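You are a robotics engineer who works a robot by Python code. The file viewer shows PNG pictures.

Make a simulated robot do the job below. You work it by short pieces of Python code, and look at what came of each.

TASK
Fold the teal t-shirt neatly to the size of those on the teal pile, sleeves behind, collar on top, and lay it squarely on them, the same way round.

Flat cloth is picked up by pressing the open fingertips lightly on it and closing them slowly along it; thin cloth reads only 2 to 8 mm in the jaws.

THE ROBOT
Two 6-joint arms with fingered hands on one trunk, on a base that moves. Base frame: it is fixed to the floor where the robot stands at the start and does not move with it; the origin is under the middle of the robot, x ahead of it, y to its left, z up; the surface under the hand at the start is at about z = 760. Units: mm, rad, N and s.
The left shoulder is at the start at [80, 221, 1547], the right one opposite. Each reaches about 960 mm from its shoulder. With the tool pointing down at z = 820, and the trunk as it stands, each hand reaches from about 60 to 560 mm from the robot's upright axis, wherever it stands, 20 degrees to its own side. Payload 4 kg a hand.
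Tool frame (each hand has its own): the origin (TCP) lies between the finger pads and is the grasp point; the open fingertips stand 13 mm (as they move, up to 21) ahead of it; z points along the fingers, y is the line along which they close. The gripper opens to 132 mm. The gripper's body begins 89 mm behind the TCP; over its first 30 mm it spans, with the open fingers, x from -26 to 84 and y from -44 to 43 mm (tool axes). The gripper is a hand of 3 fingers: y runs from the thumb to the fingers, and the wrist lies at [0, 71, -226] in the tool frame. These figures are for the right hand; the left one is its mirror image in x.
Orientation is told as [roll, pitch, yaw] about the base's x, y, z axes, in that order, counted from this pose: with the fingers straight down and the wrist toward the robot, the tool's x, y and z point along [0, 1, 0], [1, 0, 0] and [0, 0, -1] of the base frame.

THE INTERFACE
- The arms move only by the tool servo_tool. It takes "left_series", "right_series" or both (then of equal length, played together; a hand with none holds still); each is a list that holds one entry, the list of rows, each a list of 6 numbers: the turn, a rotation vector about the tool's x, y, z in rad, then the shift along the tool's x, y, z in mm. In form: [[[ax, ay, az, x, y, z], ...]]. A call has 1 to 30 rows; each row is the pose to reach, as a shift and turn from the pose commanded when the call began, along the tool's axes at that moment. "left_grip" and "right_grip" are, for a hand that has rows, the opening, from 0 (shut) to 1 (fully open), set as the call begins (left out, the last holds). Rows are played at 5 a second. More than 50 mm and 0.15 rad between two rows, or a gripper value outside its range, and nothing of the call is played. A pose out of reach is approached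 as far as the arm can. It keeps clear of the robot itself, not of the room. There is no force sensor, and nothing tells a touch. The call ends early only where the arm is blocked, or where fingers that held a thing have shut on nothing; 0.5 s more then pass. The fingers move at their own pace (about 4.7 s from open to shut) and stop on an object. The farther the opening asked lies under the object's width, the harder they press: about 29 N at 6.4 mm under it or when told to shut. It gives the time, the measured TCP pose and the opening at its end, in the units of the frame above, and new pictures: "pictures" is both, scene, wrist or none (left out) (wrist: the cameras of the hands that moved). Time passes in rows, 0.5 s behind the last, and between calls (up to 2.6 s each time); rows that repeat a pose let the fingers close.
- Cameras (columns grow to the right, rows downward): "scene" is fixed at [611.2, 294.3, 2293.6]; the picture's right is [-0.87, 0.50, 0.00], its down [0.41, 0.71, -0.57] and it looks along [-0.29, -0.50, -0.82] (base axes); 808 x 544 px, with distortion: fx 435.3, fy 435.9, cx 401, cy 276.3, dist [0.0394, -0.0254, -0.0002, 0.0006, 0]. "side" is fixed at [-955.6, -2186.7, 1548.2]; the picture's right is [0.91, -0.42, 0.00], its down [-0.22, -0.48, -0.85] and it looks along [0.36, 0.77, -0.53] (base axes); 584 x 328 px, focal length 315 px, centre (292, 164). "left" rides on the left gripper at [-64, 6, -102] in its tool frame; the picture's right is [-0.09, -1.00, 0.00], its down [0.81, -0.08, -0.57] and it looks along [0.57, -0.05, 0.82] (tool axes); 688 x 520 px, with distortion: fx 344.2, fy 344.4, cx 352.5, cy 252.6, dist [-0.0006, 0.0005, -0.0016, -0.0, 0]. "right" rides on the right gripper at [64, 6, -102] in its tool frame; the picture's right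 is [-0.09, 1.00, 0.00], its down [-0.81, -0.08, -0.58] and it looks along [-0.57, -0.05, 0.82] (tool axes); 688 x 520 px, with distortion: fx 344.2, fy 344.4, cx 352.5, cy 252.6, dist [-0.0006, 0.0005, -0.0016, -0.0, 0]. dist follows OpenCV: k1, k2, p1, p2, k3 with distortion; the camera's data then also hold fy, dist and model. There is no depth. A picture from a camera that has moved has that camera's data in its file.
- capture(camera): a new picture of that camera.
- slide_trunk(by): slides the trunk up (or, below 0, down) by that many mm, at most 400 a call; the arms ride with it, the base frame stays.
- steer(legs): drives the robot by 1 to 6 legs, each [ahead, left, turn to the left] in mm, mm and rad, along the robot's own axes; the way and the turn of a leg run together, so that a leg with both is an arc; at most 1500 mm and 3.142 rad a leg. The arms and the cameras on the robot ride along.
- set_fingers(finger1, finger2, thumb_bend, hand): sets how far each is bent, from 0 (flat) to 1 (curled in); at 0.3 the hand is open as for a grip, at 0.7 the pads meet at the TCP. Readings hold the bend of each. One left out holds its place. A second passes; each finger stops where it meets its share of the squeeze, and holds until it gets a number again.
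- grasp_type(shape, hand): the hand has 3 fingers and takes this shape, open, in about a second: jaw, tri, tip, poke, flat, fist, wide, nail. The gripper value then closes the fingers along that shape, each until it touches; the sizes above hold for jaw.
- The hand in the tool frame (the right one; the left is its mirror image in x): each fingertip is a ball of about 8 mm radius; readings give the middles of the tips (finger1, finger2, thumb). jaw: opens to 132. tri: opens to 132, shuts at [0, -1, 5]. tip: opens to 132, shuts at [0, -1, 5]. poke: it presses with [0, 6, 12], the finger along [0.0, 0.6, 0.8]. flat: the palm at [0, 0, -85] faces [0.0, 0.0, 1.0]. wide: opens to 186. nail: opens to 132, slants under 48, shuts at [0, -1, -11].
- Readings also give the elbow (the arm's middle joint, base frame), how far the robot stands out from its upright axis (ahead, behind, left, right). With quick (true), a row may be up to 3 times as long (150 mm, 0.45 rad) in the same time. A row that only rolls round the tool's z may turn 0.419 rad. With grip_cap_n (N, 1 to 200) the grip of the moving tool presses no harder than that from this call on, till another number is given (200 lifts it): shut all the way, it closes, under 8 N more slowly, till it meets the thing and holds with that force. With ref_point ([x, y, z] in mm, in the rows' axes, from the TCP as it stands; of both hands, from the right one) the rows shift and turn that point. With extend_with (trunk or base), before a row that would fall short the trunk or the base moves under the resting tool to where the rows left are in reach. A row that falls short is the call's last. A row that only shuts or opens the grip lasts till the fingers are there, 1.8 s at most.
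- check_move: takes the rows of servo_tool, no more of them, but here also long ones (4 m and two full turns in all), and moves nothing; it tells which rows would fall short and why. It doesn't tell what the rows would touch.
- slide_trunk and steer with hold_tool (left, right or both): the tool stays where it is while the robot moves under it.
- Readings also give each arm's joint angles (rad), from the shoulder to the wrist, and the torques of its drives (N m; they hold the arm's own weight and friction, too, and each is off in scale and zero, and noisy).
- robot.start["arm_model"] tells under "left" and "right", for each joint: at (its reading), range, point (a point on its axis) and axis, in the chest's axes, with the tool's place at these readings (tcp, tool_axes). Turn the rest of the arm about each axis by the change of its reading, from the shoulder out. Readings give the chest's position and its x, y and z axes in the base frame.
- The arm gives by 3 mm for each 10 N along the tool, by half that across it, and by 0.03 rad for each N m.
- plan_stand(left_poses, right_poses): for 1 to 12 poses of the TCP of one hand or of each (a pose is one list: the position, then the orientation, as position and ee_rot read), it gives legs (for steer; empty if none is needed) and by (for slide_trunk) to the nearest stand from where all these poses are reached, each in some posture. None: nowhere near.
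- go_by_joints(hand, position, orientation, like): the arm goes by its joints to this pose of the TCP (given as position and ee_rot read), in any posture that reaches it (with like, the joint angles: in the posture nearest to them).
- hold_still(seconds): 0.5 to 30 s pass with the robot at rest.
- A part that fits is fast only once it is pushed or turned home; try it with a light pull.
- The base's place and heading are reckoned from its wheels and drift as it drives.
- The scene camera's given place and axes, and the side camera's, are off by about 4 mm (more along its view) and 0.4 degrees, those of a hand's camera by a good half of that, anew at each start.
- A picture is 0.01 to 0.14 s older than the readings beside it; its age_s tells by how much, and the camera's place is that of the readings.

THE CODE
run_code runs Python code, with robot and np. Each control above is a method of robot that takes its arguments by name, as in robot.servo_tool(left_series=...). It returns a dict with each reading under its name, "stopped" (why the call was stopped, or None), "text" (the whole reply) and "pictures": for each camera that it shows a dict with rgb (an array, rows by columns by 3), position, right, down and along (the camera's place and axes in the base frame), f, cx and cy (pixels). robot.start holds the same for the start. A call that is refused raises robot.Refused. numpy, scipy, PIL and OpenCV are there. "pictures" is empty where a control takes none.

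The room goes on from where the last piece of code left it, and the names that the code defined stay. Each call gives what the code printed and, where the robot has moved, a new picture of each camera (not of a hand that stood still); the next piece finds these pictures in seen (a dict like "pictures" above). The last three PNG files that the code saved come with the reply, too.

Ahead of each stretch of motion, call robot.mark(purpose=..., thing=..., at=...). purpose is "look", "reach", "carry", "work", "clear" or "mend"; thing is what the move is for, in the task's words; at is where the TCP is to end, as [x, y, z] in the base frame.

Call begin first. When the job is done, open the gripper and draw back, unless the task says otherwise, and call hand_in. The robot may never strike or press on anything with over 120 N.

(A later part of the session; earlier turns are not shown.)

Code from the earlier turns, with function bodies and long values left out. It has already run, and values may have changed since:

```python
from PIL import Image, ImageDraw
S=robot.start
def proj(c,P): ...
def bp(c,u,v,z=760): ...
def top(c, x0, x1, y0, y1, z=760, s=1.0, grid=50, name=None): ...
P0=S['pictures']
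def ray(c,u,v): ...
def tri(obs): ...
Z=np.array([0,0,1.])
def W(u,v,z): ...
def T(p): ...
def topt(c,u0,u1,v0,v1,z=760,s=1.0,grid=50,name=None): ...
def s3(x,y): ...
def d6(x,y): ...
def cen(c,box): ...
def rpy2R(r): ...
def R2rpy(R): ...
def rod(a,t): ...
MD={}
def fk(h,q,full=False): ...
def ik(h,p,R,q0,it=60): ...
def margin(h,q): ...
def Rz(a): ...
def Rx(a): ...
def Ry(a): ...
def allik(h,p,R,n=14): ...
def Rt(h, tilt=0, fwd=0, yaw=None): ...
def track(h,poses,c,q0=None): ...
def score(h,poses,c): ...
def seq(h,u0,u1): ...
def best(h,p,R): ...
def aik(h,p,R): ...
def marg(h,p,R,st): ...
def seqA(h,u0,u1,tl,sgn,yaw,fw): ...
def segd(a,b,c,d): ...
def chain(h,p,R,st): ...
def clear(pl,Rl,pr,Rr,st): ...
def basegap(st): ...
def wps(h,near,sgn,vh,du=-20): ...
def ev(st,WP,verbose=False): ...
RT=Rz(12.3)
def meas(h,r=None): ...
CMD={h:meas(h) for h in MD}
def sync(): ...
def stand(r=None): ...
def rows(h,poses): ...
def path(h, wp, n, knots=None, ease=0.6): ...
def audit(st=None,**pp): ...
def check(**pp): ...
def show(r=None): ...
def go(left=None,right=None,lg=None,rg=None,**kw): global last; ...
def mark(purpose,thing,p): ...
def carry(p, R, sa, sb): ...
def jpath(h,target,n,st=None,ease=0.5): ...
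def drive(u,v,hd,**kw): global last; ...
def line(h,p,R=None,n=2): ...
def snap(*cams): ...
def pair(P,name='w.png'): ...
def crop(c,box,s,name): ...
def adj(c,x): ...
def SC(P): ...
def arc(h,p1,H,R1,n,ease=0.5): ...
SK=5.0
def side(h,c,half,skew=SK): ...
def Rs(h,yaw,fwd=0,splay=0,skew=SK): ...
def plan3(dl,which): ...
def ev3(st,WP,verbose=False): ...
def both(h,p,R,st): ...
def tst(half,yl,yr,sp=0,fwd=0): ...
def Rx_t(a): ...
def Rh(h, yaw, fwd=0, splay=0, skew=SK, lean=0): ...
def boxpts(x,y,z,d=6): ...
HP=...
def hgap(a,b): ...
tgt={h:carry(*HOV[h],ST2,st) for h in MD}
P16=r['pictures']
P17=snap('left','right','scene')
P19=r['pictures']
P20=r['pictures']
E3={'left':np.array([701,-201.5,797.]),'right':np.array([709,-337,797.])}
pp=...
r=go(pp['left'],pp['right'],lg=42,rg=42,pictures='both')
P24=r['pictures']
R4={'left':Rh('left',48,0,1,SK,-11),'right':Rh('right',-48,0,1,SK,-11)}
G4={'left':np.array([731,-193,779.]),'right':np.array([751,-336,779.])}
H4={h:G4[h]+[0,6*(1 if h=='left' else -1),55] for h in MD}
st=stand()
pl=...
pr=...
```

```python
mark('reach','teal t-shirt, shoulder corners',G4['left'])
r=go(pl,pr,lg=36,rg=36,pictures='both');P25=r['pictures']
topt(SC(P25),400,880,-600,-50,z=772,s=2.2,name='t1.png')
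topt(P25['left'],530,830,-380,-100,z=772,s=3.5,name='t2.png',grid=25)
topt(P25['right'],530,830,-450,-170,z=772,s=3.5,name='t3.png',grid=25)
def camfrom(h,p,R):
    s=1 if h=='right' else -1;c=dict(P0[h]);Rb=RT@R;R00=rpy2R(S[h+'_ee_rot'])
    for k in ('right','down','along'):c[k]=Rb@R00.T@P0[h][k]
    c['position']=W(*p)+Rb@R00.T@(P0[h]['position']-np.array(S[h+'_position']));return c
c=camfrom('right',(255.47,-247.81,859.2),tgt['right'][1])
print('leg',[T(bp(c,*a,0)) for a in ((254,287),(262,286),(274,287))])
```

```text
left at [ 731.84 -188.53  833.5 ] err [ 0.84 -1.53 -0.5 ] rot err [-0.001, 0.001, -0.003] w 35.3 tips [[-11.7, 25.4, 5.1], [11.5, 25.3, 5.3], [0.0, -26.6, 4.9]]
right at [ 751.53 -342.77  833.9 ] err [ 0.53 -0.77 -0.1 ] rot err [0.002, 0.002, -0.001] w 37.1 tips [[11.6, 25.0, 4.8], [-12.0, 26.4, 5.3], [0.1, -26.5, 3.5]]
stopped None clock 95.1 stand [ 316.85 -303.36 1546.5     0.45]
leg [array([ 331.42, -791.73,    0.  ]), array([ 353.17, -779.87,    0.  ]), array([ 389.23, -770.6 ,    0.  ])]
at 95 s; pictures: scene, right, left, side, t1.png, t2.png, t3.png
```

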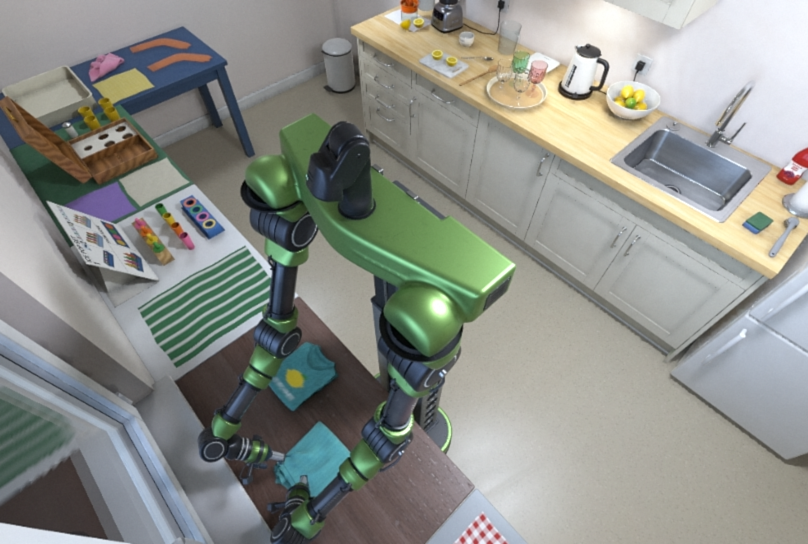

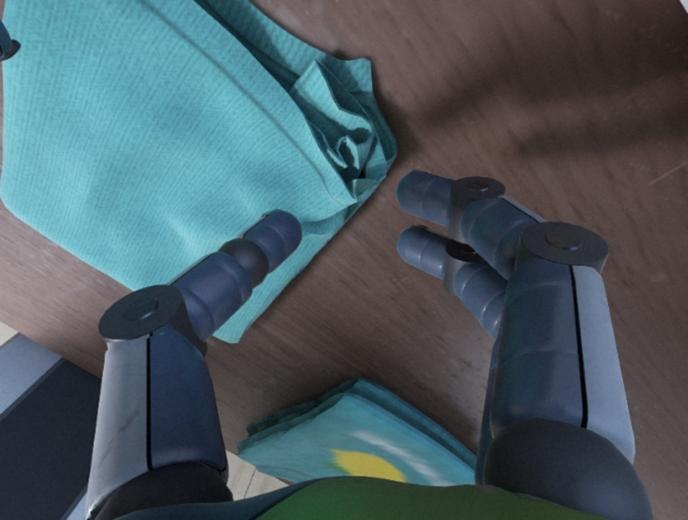

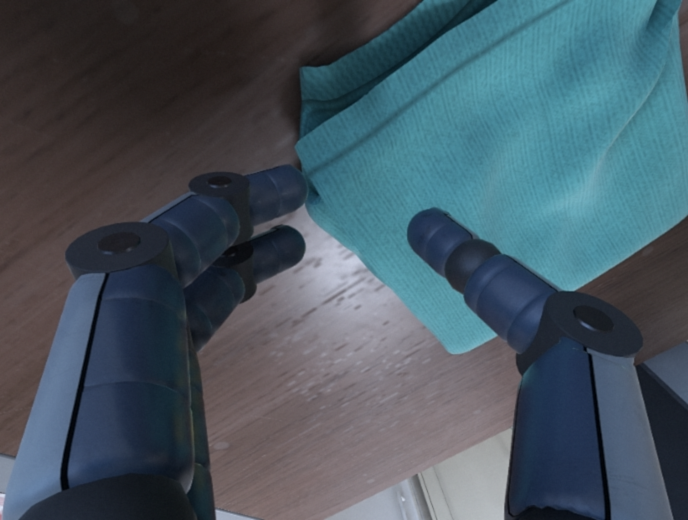

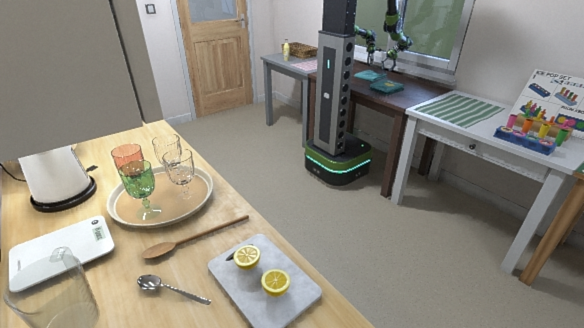

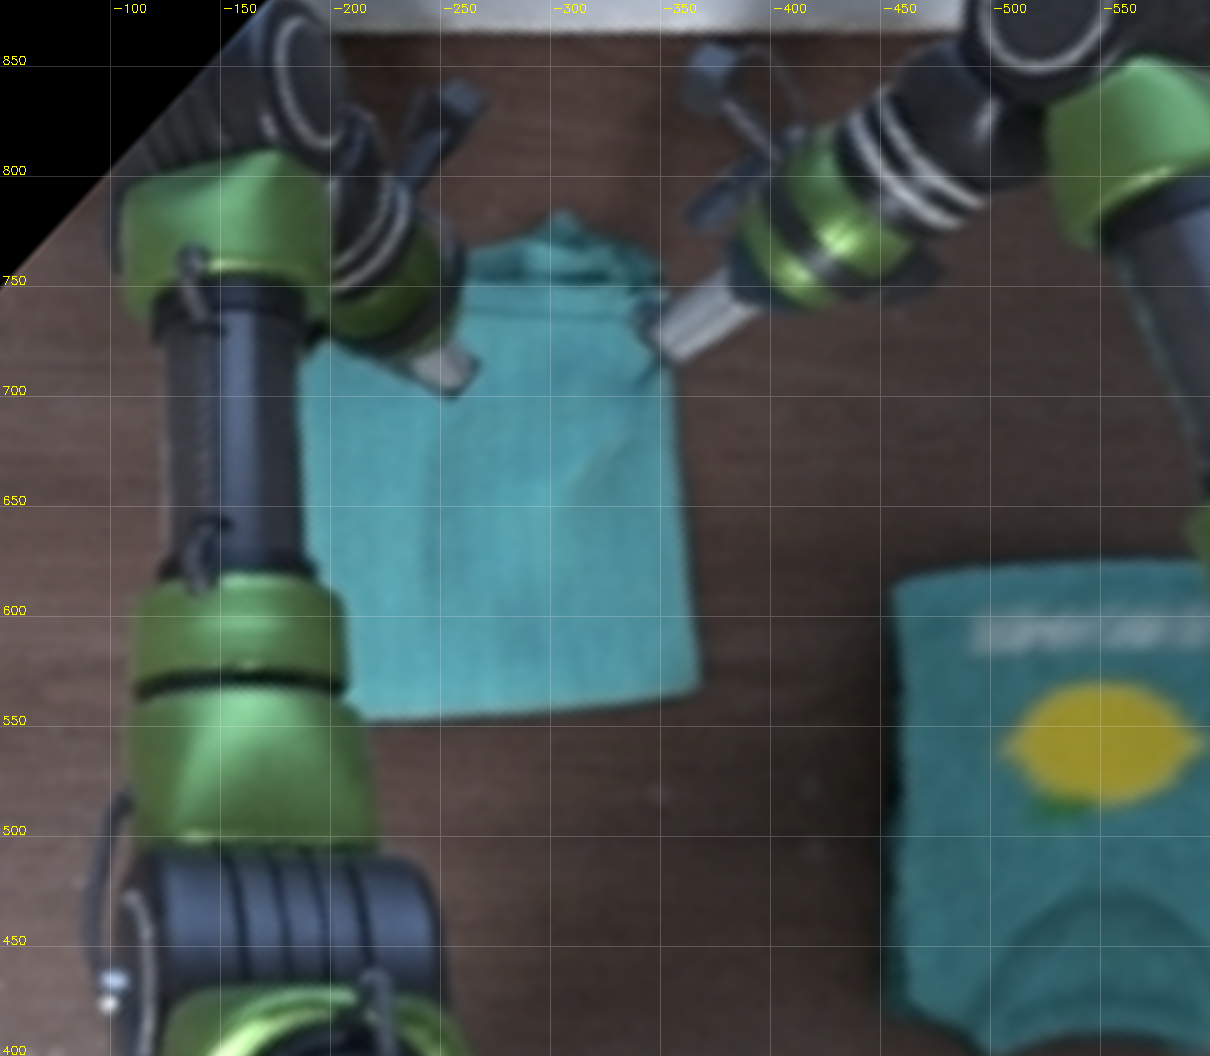

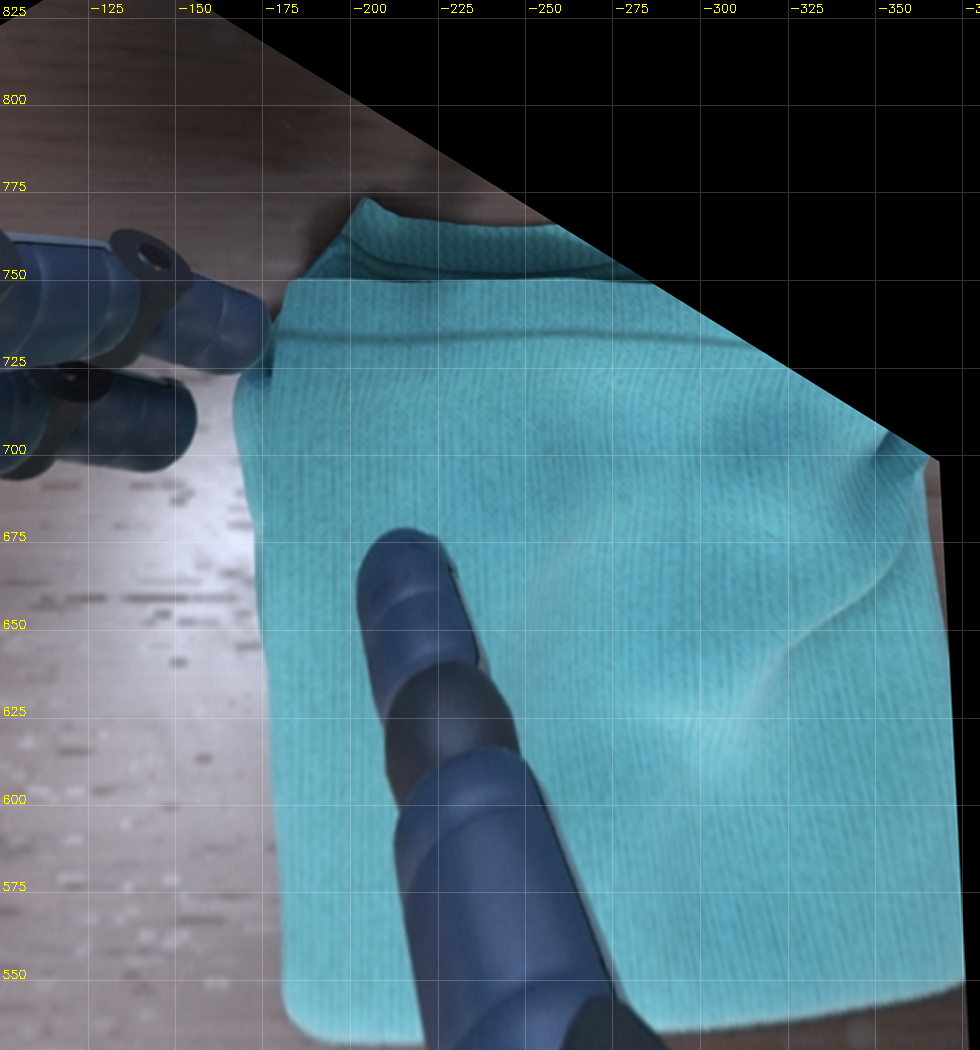

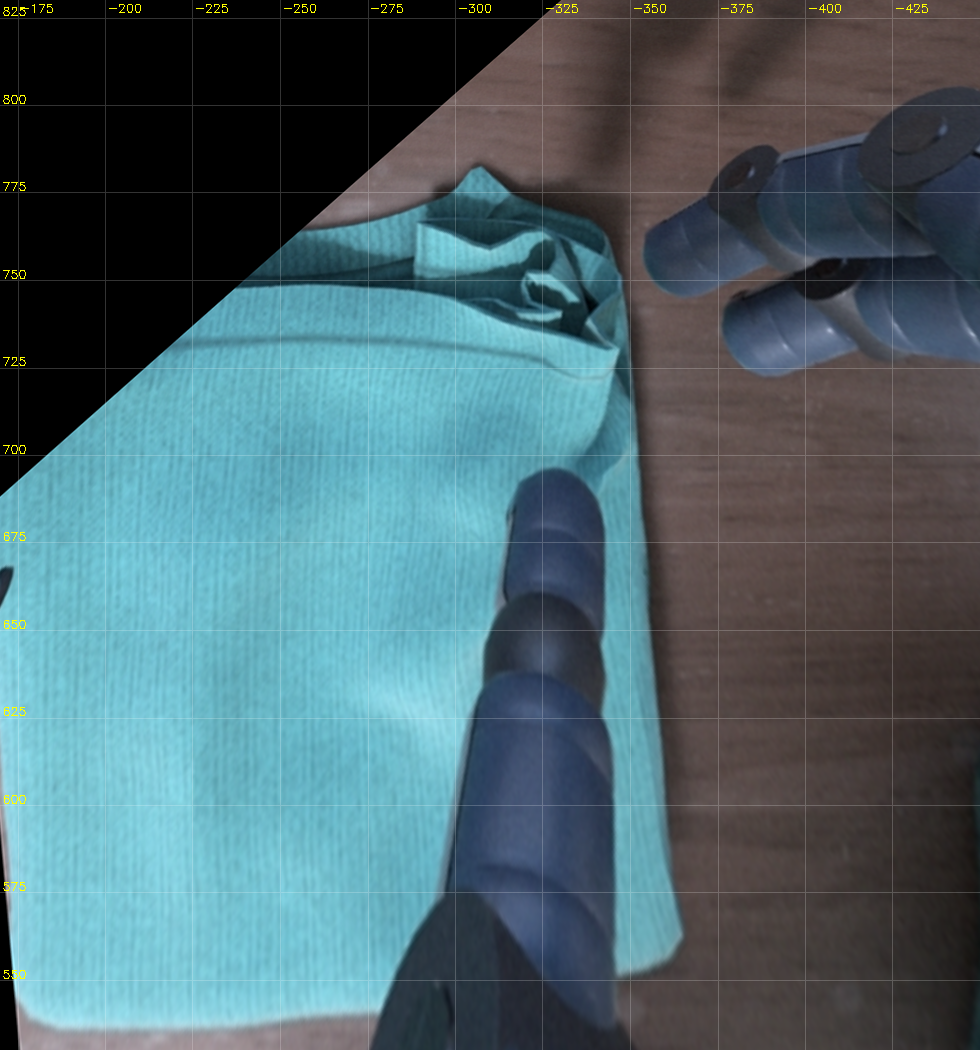

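```python
G4={'left':np.array([739,-190.5,777.7]),'right':np.array([749.5,-338,777.7])}
keepR={h:CMD[h][1] for h in MD};keepP={h:CMD[h][0] for h in MD}
last=robot.slide_trunk(by=-32)
dz=last['chest position'][2]-1546.5
for h in MD: CMD[h]=(keepP[h]+[0,0,dz],keepR[h])
show()
pp={h:path(h,[(G4[h]+[0,0,12],R4[h]),(G4[h],R4[h])],6,knots=[0,.5,1],ease=0.4) for h in MD}
audit(**pp);print([round(hgap(a,b)) for a,b in zip(pp['left'],pp['right'])])
r=go(pp['left'],pp['right'],pictures='both');P26=r['pictures']
crop(P26['left'],(200,80,520,340),4,'t1.png');crop(P26['right'],(200,80,520,340),4,'t2.png')
```

```text
left at [ 731.58 -188.78  802.2 ] err [ 0.58 -1.78  0.  ] rot err [-0.001, 0.001, -0.004] w 35.3 tips [[-11.7, 25.4, 5.1], [11.5, 25.3, 5.3], [0.0, -26.6, 4.9]]
right at [ 751.08 -342.97  801.8 ] err [ 0.08 -0.97 -0.4 ] rot err [0.004, 0.001, -0.001] w 37.1 tips [[11.6, 25.0, 4.8], [-12.0, 26.4, 5.3], [0.1, -26.5, 3.5]]
stopped None clock 96.3 stand [ 316.41 -303.47 1514.7     0.45]
left n 6 max step 5.7 mm 0.000 rad margins [0.21 0.23 0.24 0.26 0.27 0.28]
right n 6 max step 5.0 mm 0.000 rad margins [0.27 0.28 0.3  0.32 0.34 0.35]
clear 147
[58, 54, 52, 52, 52, 52]
left at [ 740.14 -191.77  779.  ] err [ 1.14 -1.27  1.3 ] rot err [0.001, -0.001, -0.003] w 35.7 tips [[-12.5, 25.5, 4.9], [11.5, 25.3, 5.3], [0.0, -26.6, 4.9]]
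right at [ 750.47 -339.67  778.9 ] err [ 0.97 -1.67  1.2 ] rot err [-0.001, -0.001, -0.001] w 36.4 tips [[11.0, 25.0, 5.1], [-12.2, 25.1, 5.0], [0.4, -28.7, 4.1]]
stopped None clock 98.2 stand [ 315.79 -303.54 1514.9     0.45]
at 98 s; pictures: scene, right, left, side, t1.png, t2.png
```

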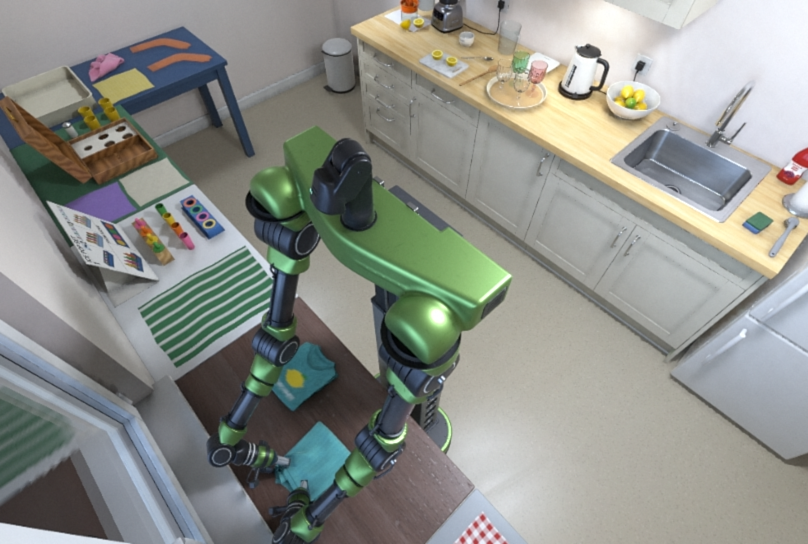

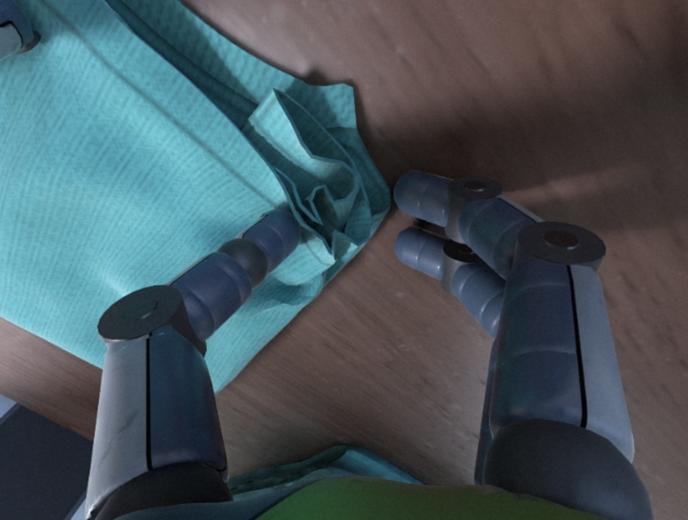

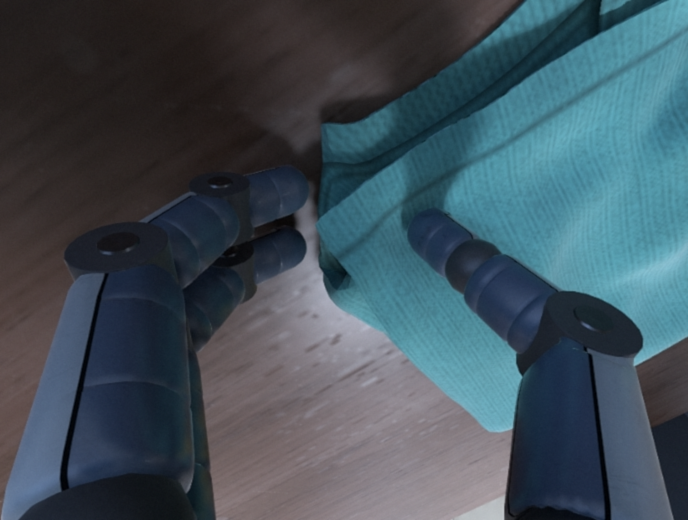

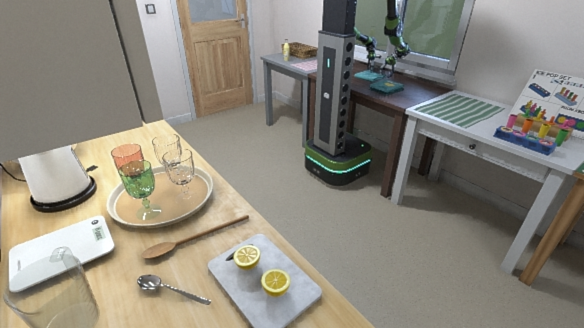

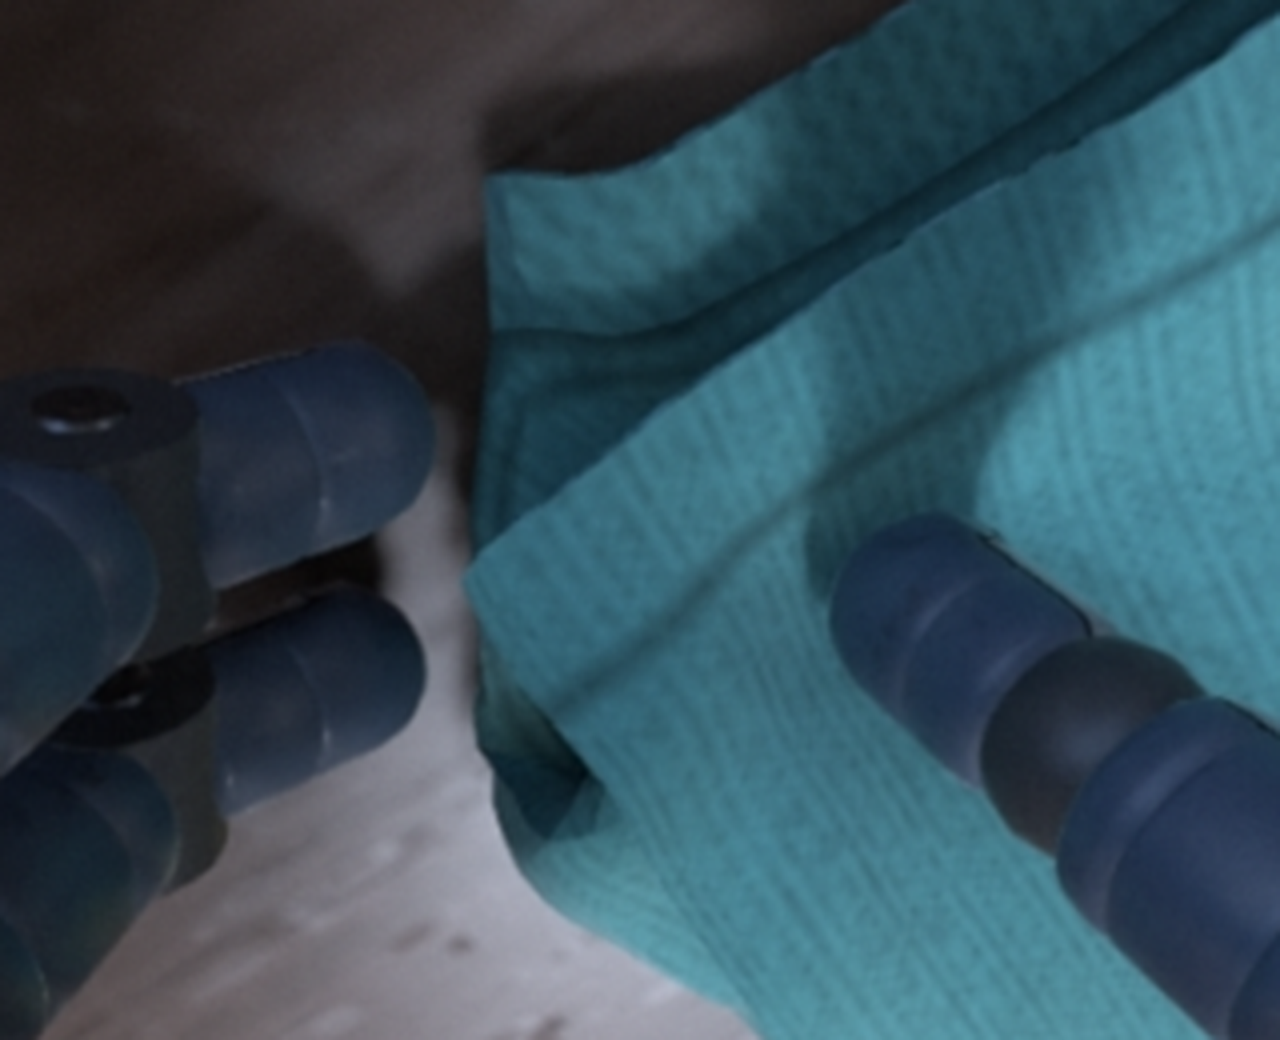

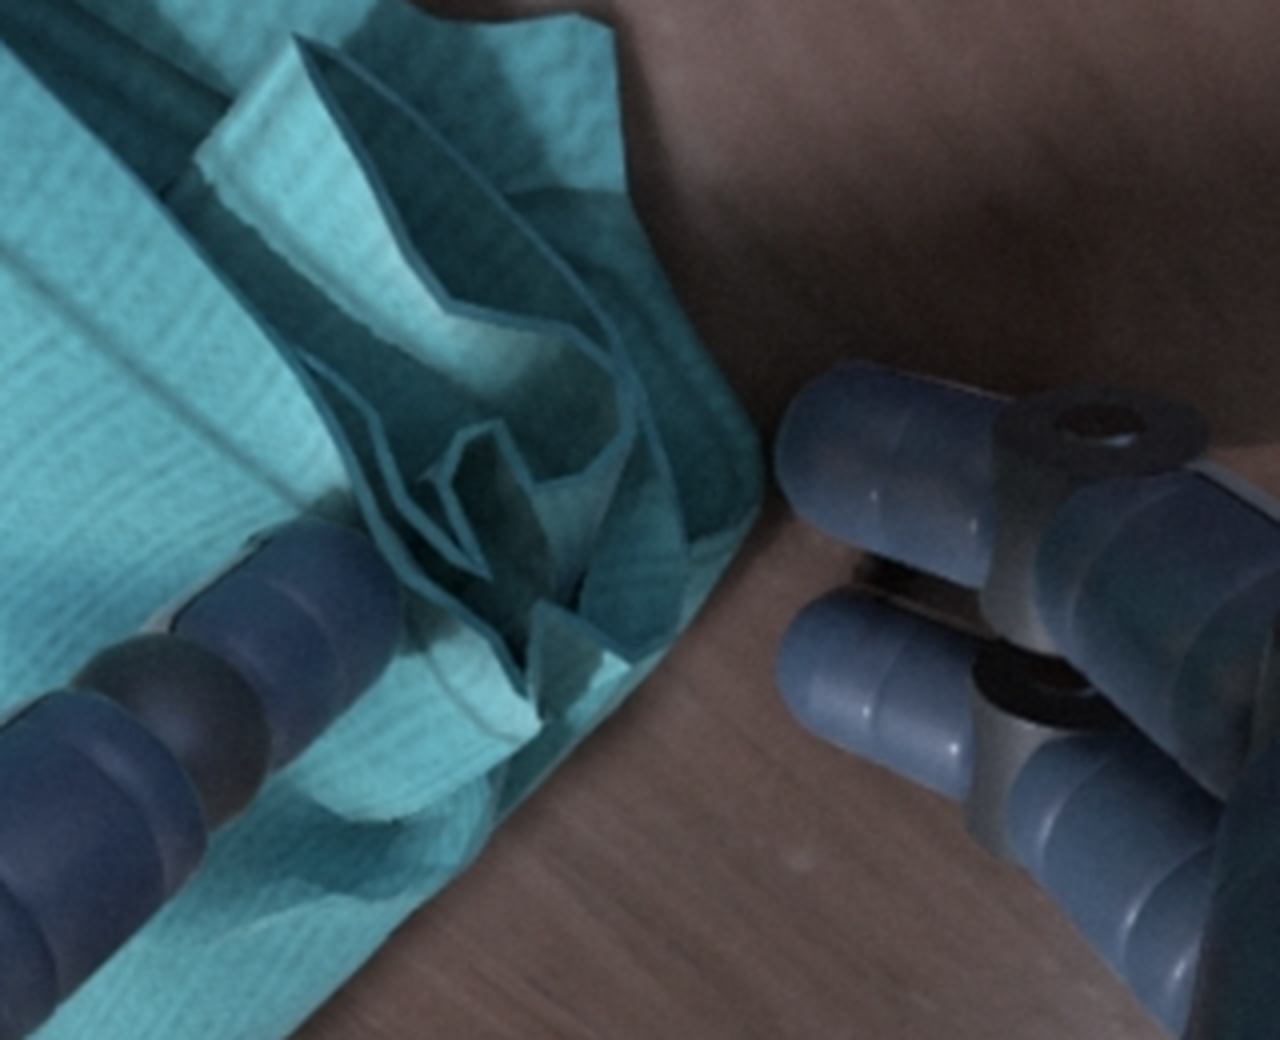

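```python
mark('work','teal t-shirt, pinch both shoulder corners',G4['left'])
pp={}
for h in MD:
    d=R4[h][:,1].copy();d[2]=0;d/=np.linalg.norm(d)
    ks=[2,4.5,7,9.5,11.5,13,14,14,14];zs=[-.6,-.9,-1,-.9,-.5,0,.5,.8,.8]
    pp[h]=[(G4[h]-d*k+Z*z,R4[h]) for k,z in zip(ks,zs)]
print([round(hgap(a,b)) for a,b in zip(pp['left'],pp['right'])])
r=go(pp['left'],pp['right'],lg=0,rg=0,grip_cap_n=15,pictures='both');P27=r['pictures']
crop(P27['left'],(200,80,520,340),4,'t1.png');crop(P27['right'],(200,80,520,340),4,'t2.png')
```

```text
[49, 46, 42, 38, 35, 33, 32, 32, 32]
left at [ 732.13 -203.13  779.  ] err [ 1.58 -1.47  0.5 ] rot err [-0.002, 0.002, -0.004] w 0.0 tips [[-11.4, 3.8, 5.8], [11.7, 4.0, 4.3], [-0.7, -11.3, 4.0]]
right at [ 739.85 -329.68  778.8 ] err [ 0.61 -1.2   0.3 ] rot err [0.004, 0.002, -0.001] w 2.8 tips [[11.7, 3.8, 6.2], [-12.2, 2.9, 5.3], [0.2, -15.9, 2.8]]
stopped None clock 100.7 stand [ 316.32 -303.45 1514.7     0.46]
at 101 s; pictures: scene, right, left, side, t1.png, t2.png
```

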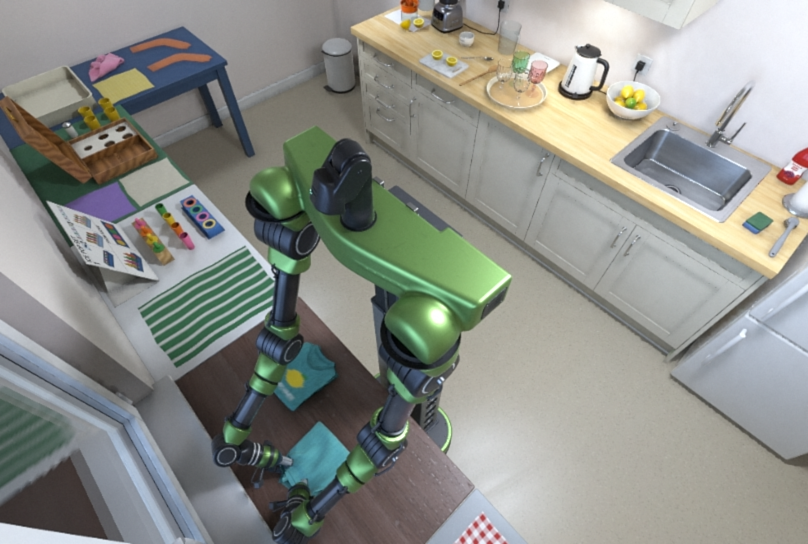

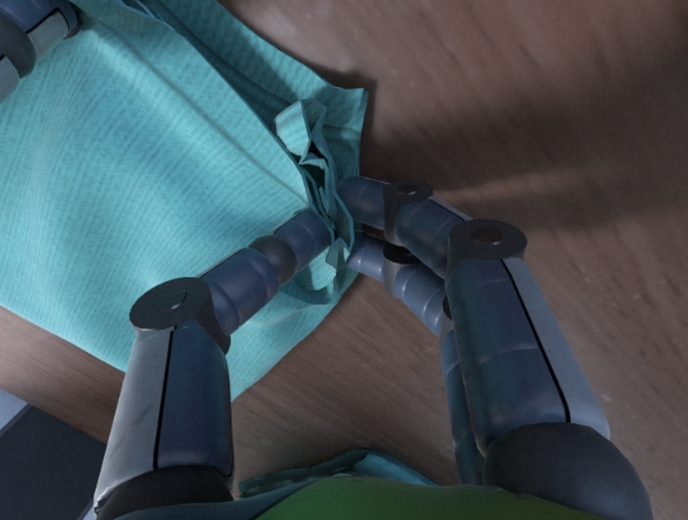

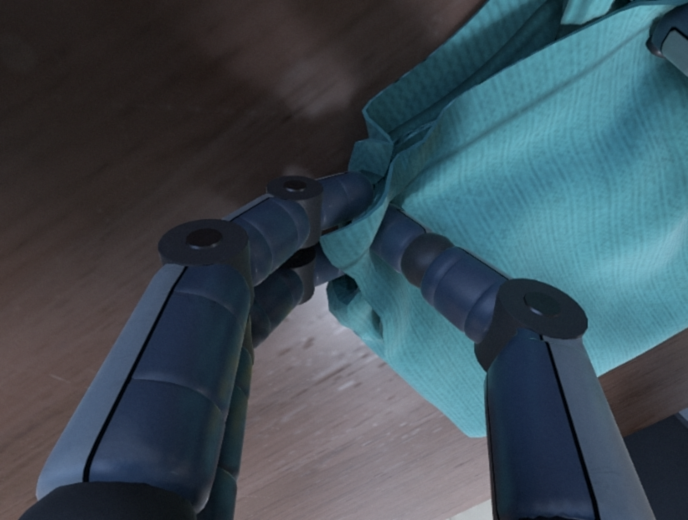

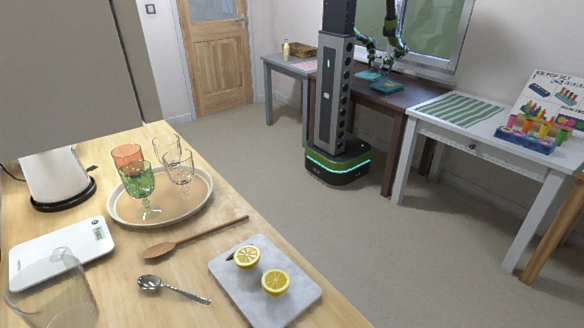

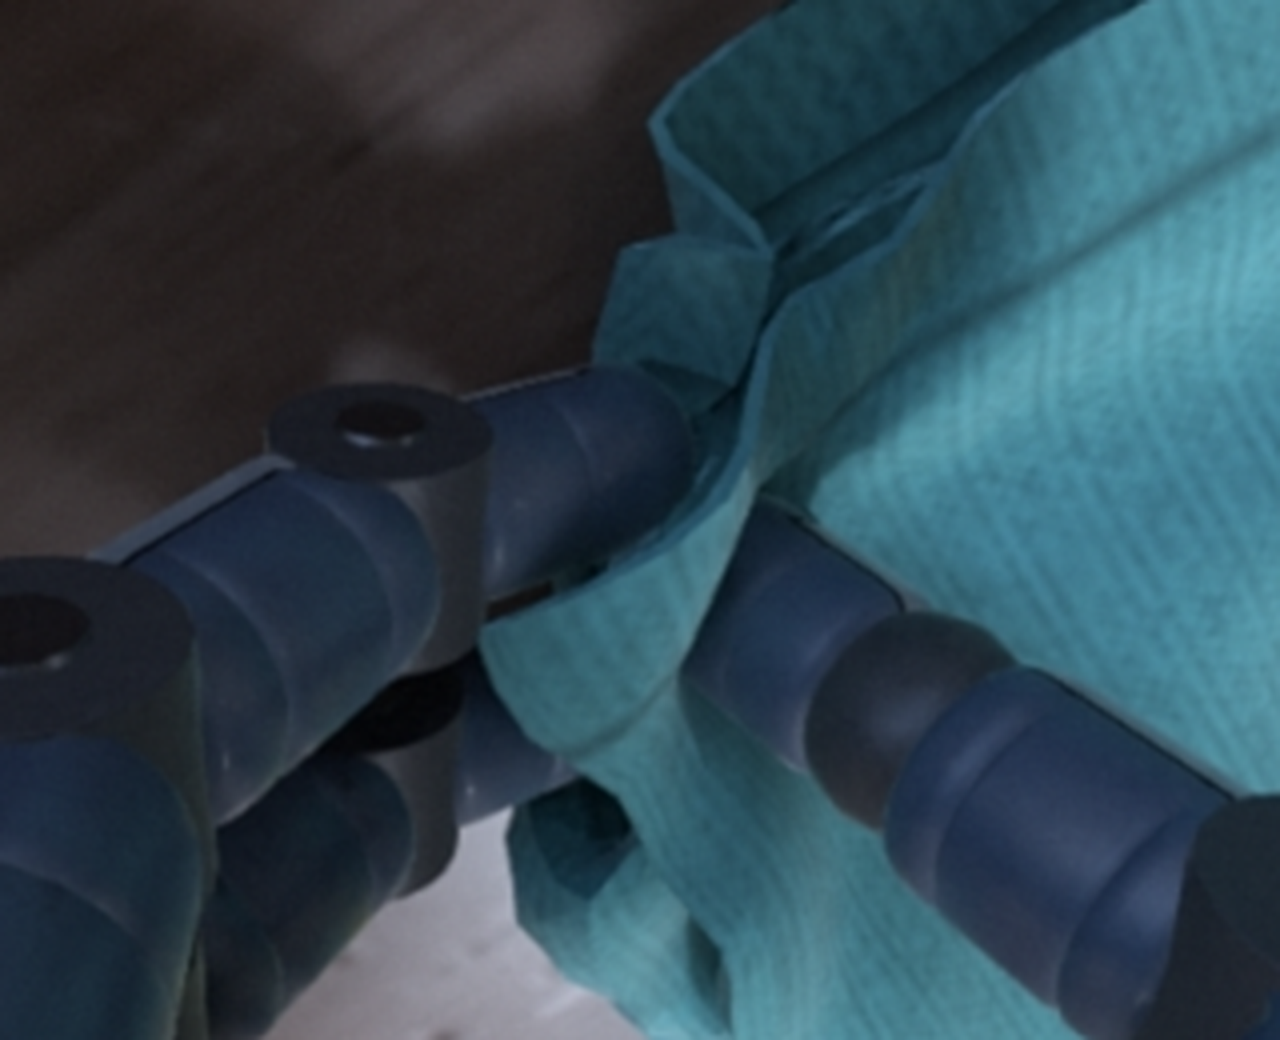

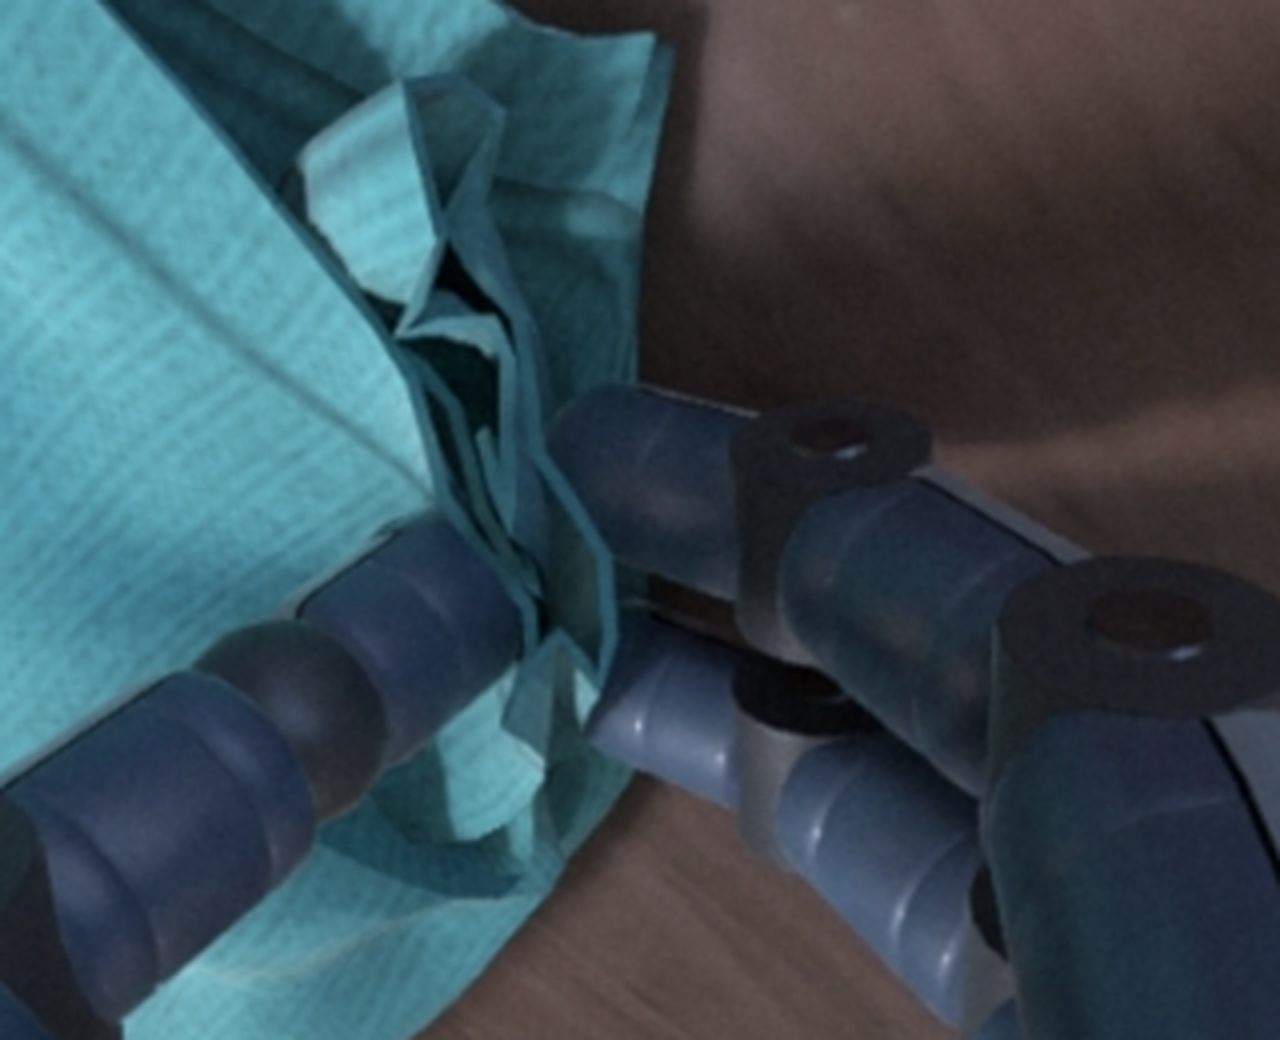

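```python
mark('carry','folded teal t-shirt',(450,-475,812))
pp={h:path(h,[(CMD[h][0]+[-6,0,36],Rh(h,48*(1 if h=='left' else -1),0,2,SK,-6))],5,ease=0.6) for h in MD}
print([round(hgap(a,b)) for a,b in zip(pp['left'],pp['right'])])
r=go(pp['left'],pp['right'],pictures='both');P28=r['pictures']
crop(P28['left'],(200,40,520,340),4,'t1.png');crop(P28['right'],(200,40,520,340),4,'t2.png')
```

```text
[31, 30, 28, 26, 25]
left at [ 725.42 -203.41  814.8 ] err [ 0.87 -1.74  0.3 ] rot err [-0.002, 0.001, -0.001] w 0.0 tips [[-11.4, 3.8, 5.8], [11.7, 4.0, 4.3], [0.2, -10.5, 4.8]]
right at [ 733.61 -329.65  813.6 ] err [ 0.38 -1.17 -0.9 ] rot err [0.003, 0.004, 0.001] w 2.4 tips [[11.7, 3.8, 6.2], [-12.2, 2.9, 5.3], [0.2, -15.9, 2.8]]
stopped None clock 102.3 stand [ 316.51 -303.49 1514.7     0.46]
at 102 s; pictures: scene, right, left, side, t1.png, t2.png
```

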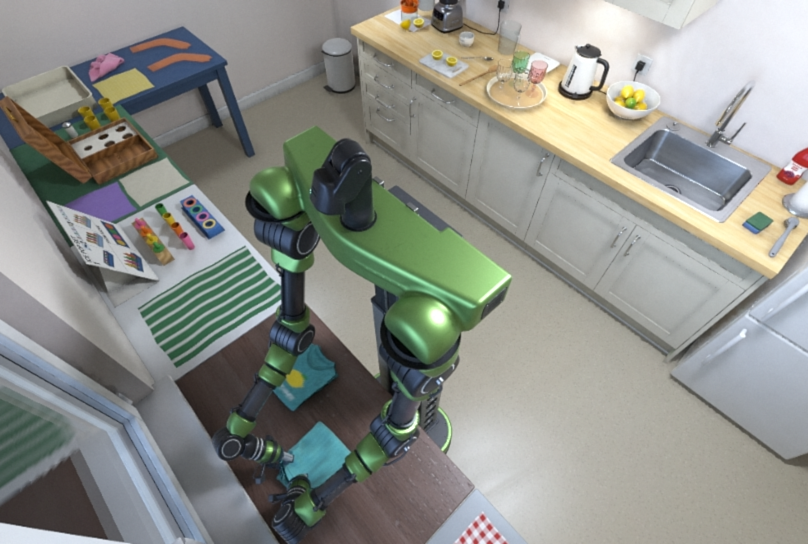

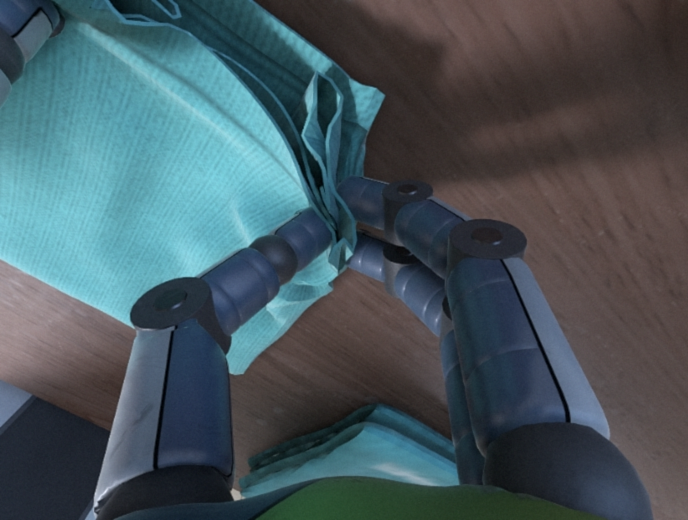

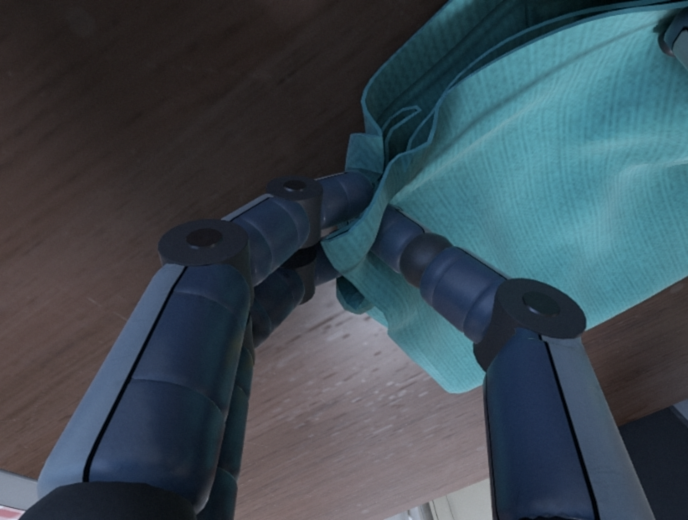

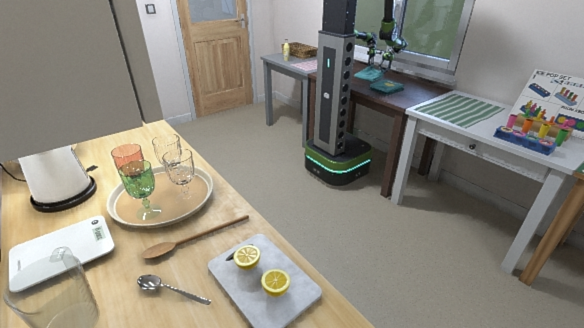

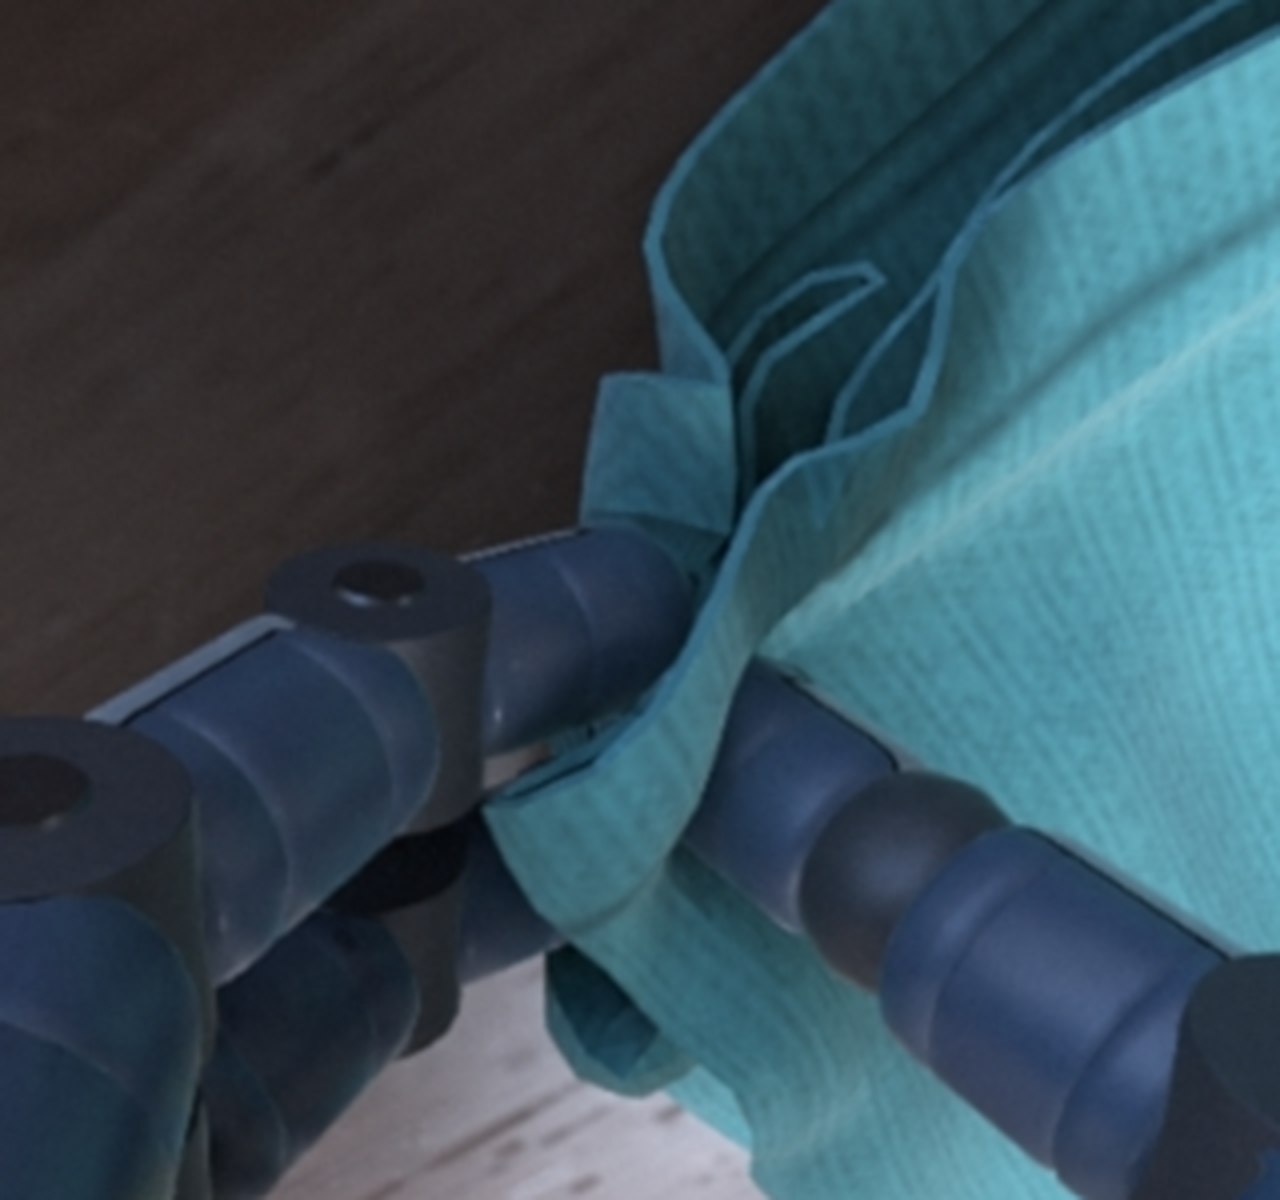

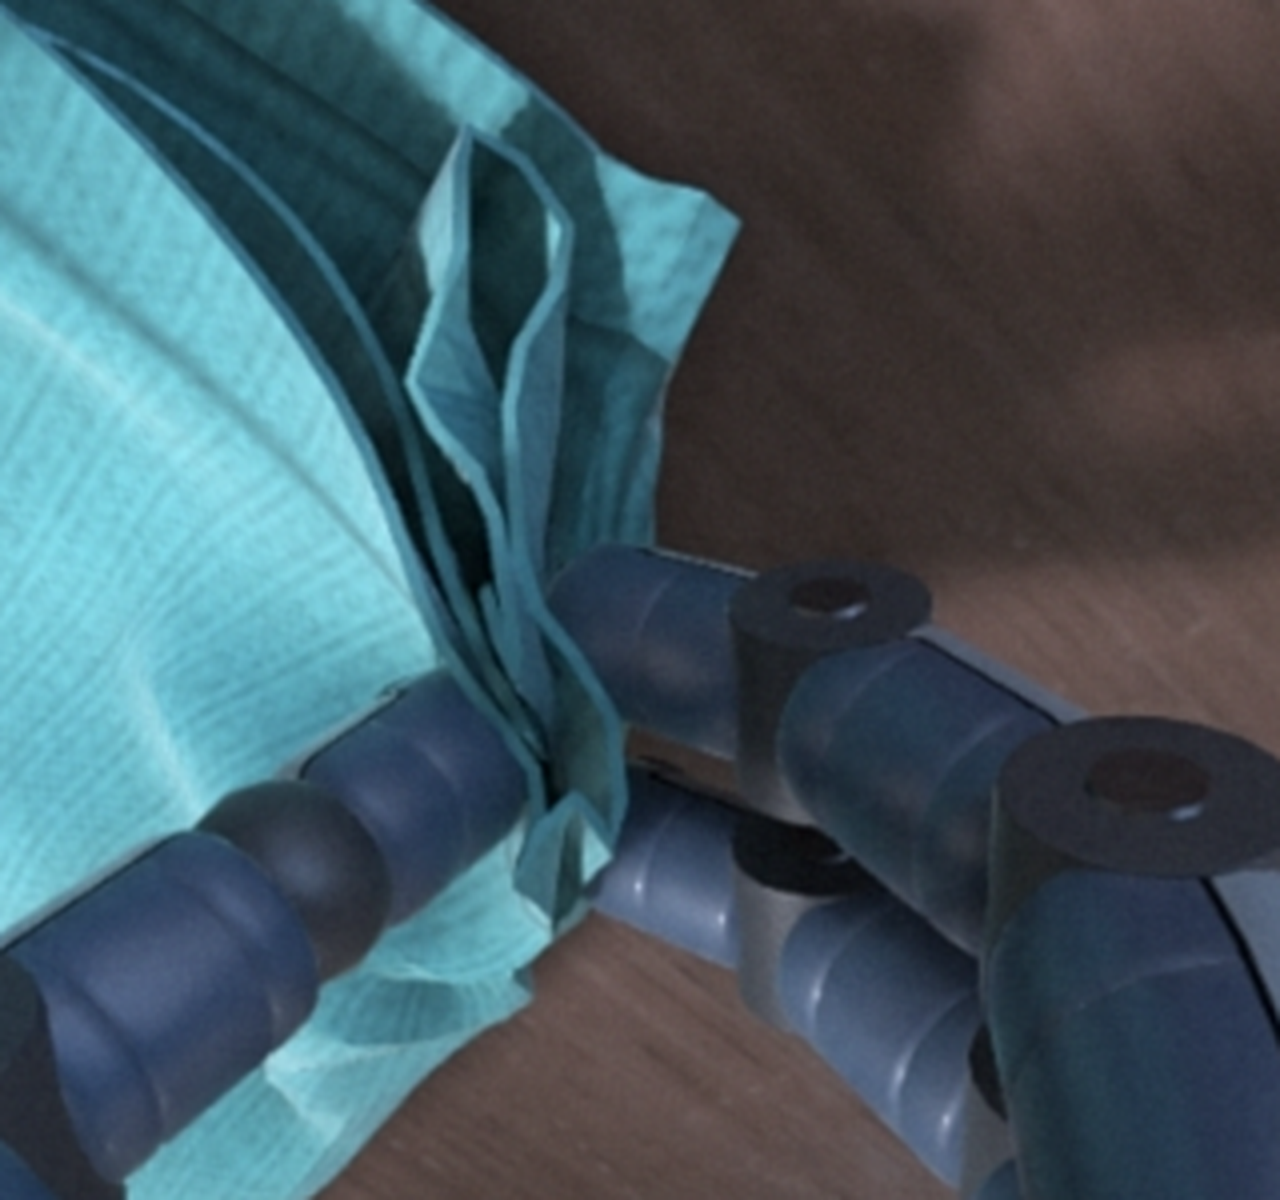

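```python
print('right collar tip if left on the table',proj(P28['right'],W(780,-304,765)),'seen at (381,93)')
def cen2(c,box):
    x0,y0,x1,y1=box;im=c['rgb'][y0:y1,x0:x1].astype(int)
    m=(im[...,0]>im[...,2]+40)&(im[...,1]>im[...,2]+40);yy,xx=np.nonzero(m);return xx.mean()+x0,yy.mean()+y0
a=topt(P20['right'],370,660,-680,-410,z=786,s=2.4,grid=25);b=topt(P17['right'],370,660,-680,-410,z=786,s=2.4,grid=25)
c=topt(SC(P19),370,660,-680,-410,z=786,s=2.4,grid=25);d=topt(P0['right'],370,660,-680,-410,z=786,s=2.4,grid=25)
Image.fromarray(np.vstack([np.hstack([a,b]),np.hstack([c,d])])).save('t1.png')
def K1(h,f=25,s=28): return Rh(h,0,f,s,0,0)
def K2(h,l=50,y=35): return Rh(h,-y*(1 if h=='left' else -1),0,0,0,l)
st=stand()
print('lift',[[both(h,side(h,(u,v,1005),63,2),K1(h,f),st) for h in MD] for u,v in ((710,-330),) for f in (15,25,35)])
for cu in (130,180,230):
    s=(cu,-470,st[2],0)
    print(cu,'hang',[both(h,side(h,(630,-540,995),63,0),K1(h),s) for h in MD],'end',[[both(h,side(h,(450,-540,812),63,0),K2(h,l),s) for h in MD] for l in (45,55)])
print(hgap((side('left',(630,-540,995),63,0),K1('left')),(side('right',(630,-540,995),63,0),K1('right'))),hgap((side('left',(630,-540,995),63,0),K2('left')),(side('right',(630,-540,995),63,0),K2('right'))))
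```

```text
right collar tip if left on the table [402.66  53.23] seen at (381,93)
lift [['456/-0.21', '450/-0.29'], ['430/-0.06', '424/-0.13'], ['410/ 0.13', '404/ 0.06']]
130 hang ['524/ 0.00', '510/-0.15'] end [['543/ 0.79', '518/ 0.63'], ['550/ 0.74', '531/ 0.59']]
180 hang ['486/ 0.00', '471/-0.17'] end [['531/ 0.72', '505/ 0.52'], ['541/ 0.67', '521/ 0.48']]
230 hang ['451/ 0.02', '435/-0.17'] end [['523/ 0.62', '497/ 0.41'], ['536/ 0.48', '516/ 0.37']]
61.23074257558886 52.582856587839615
at 102 s; pictures: t1.png
```

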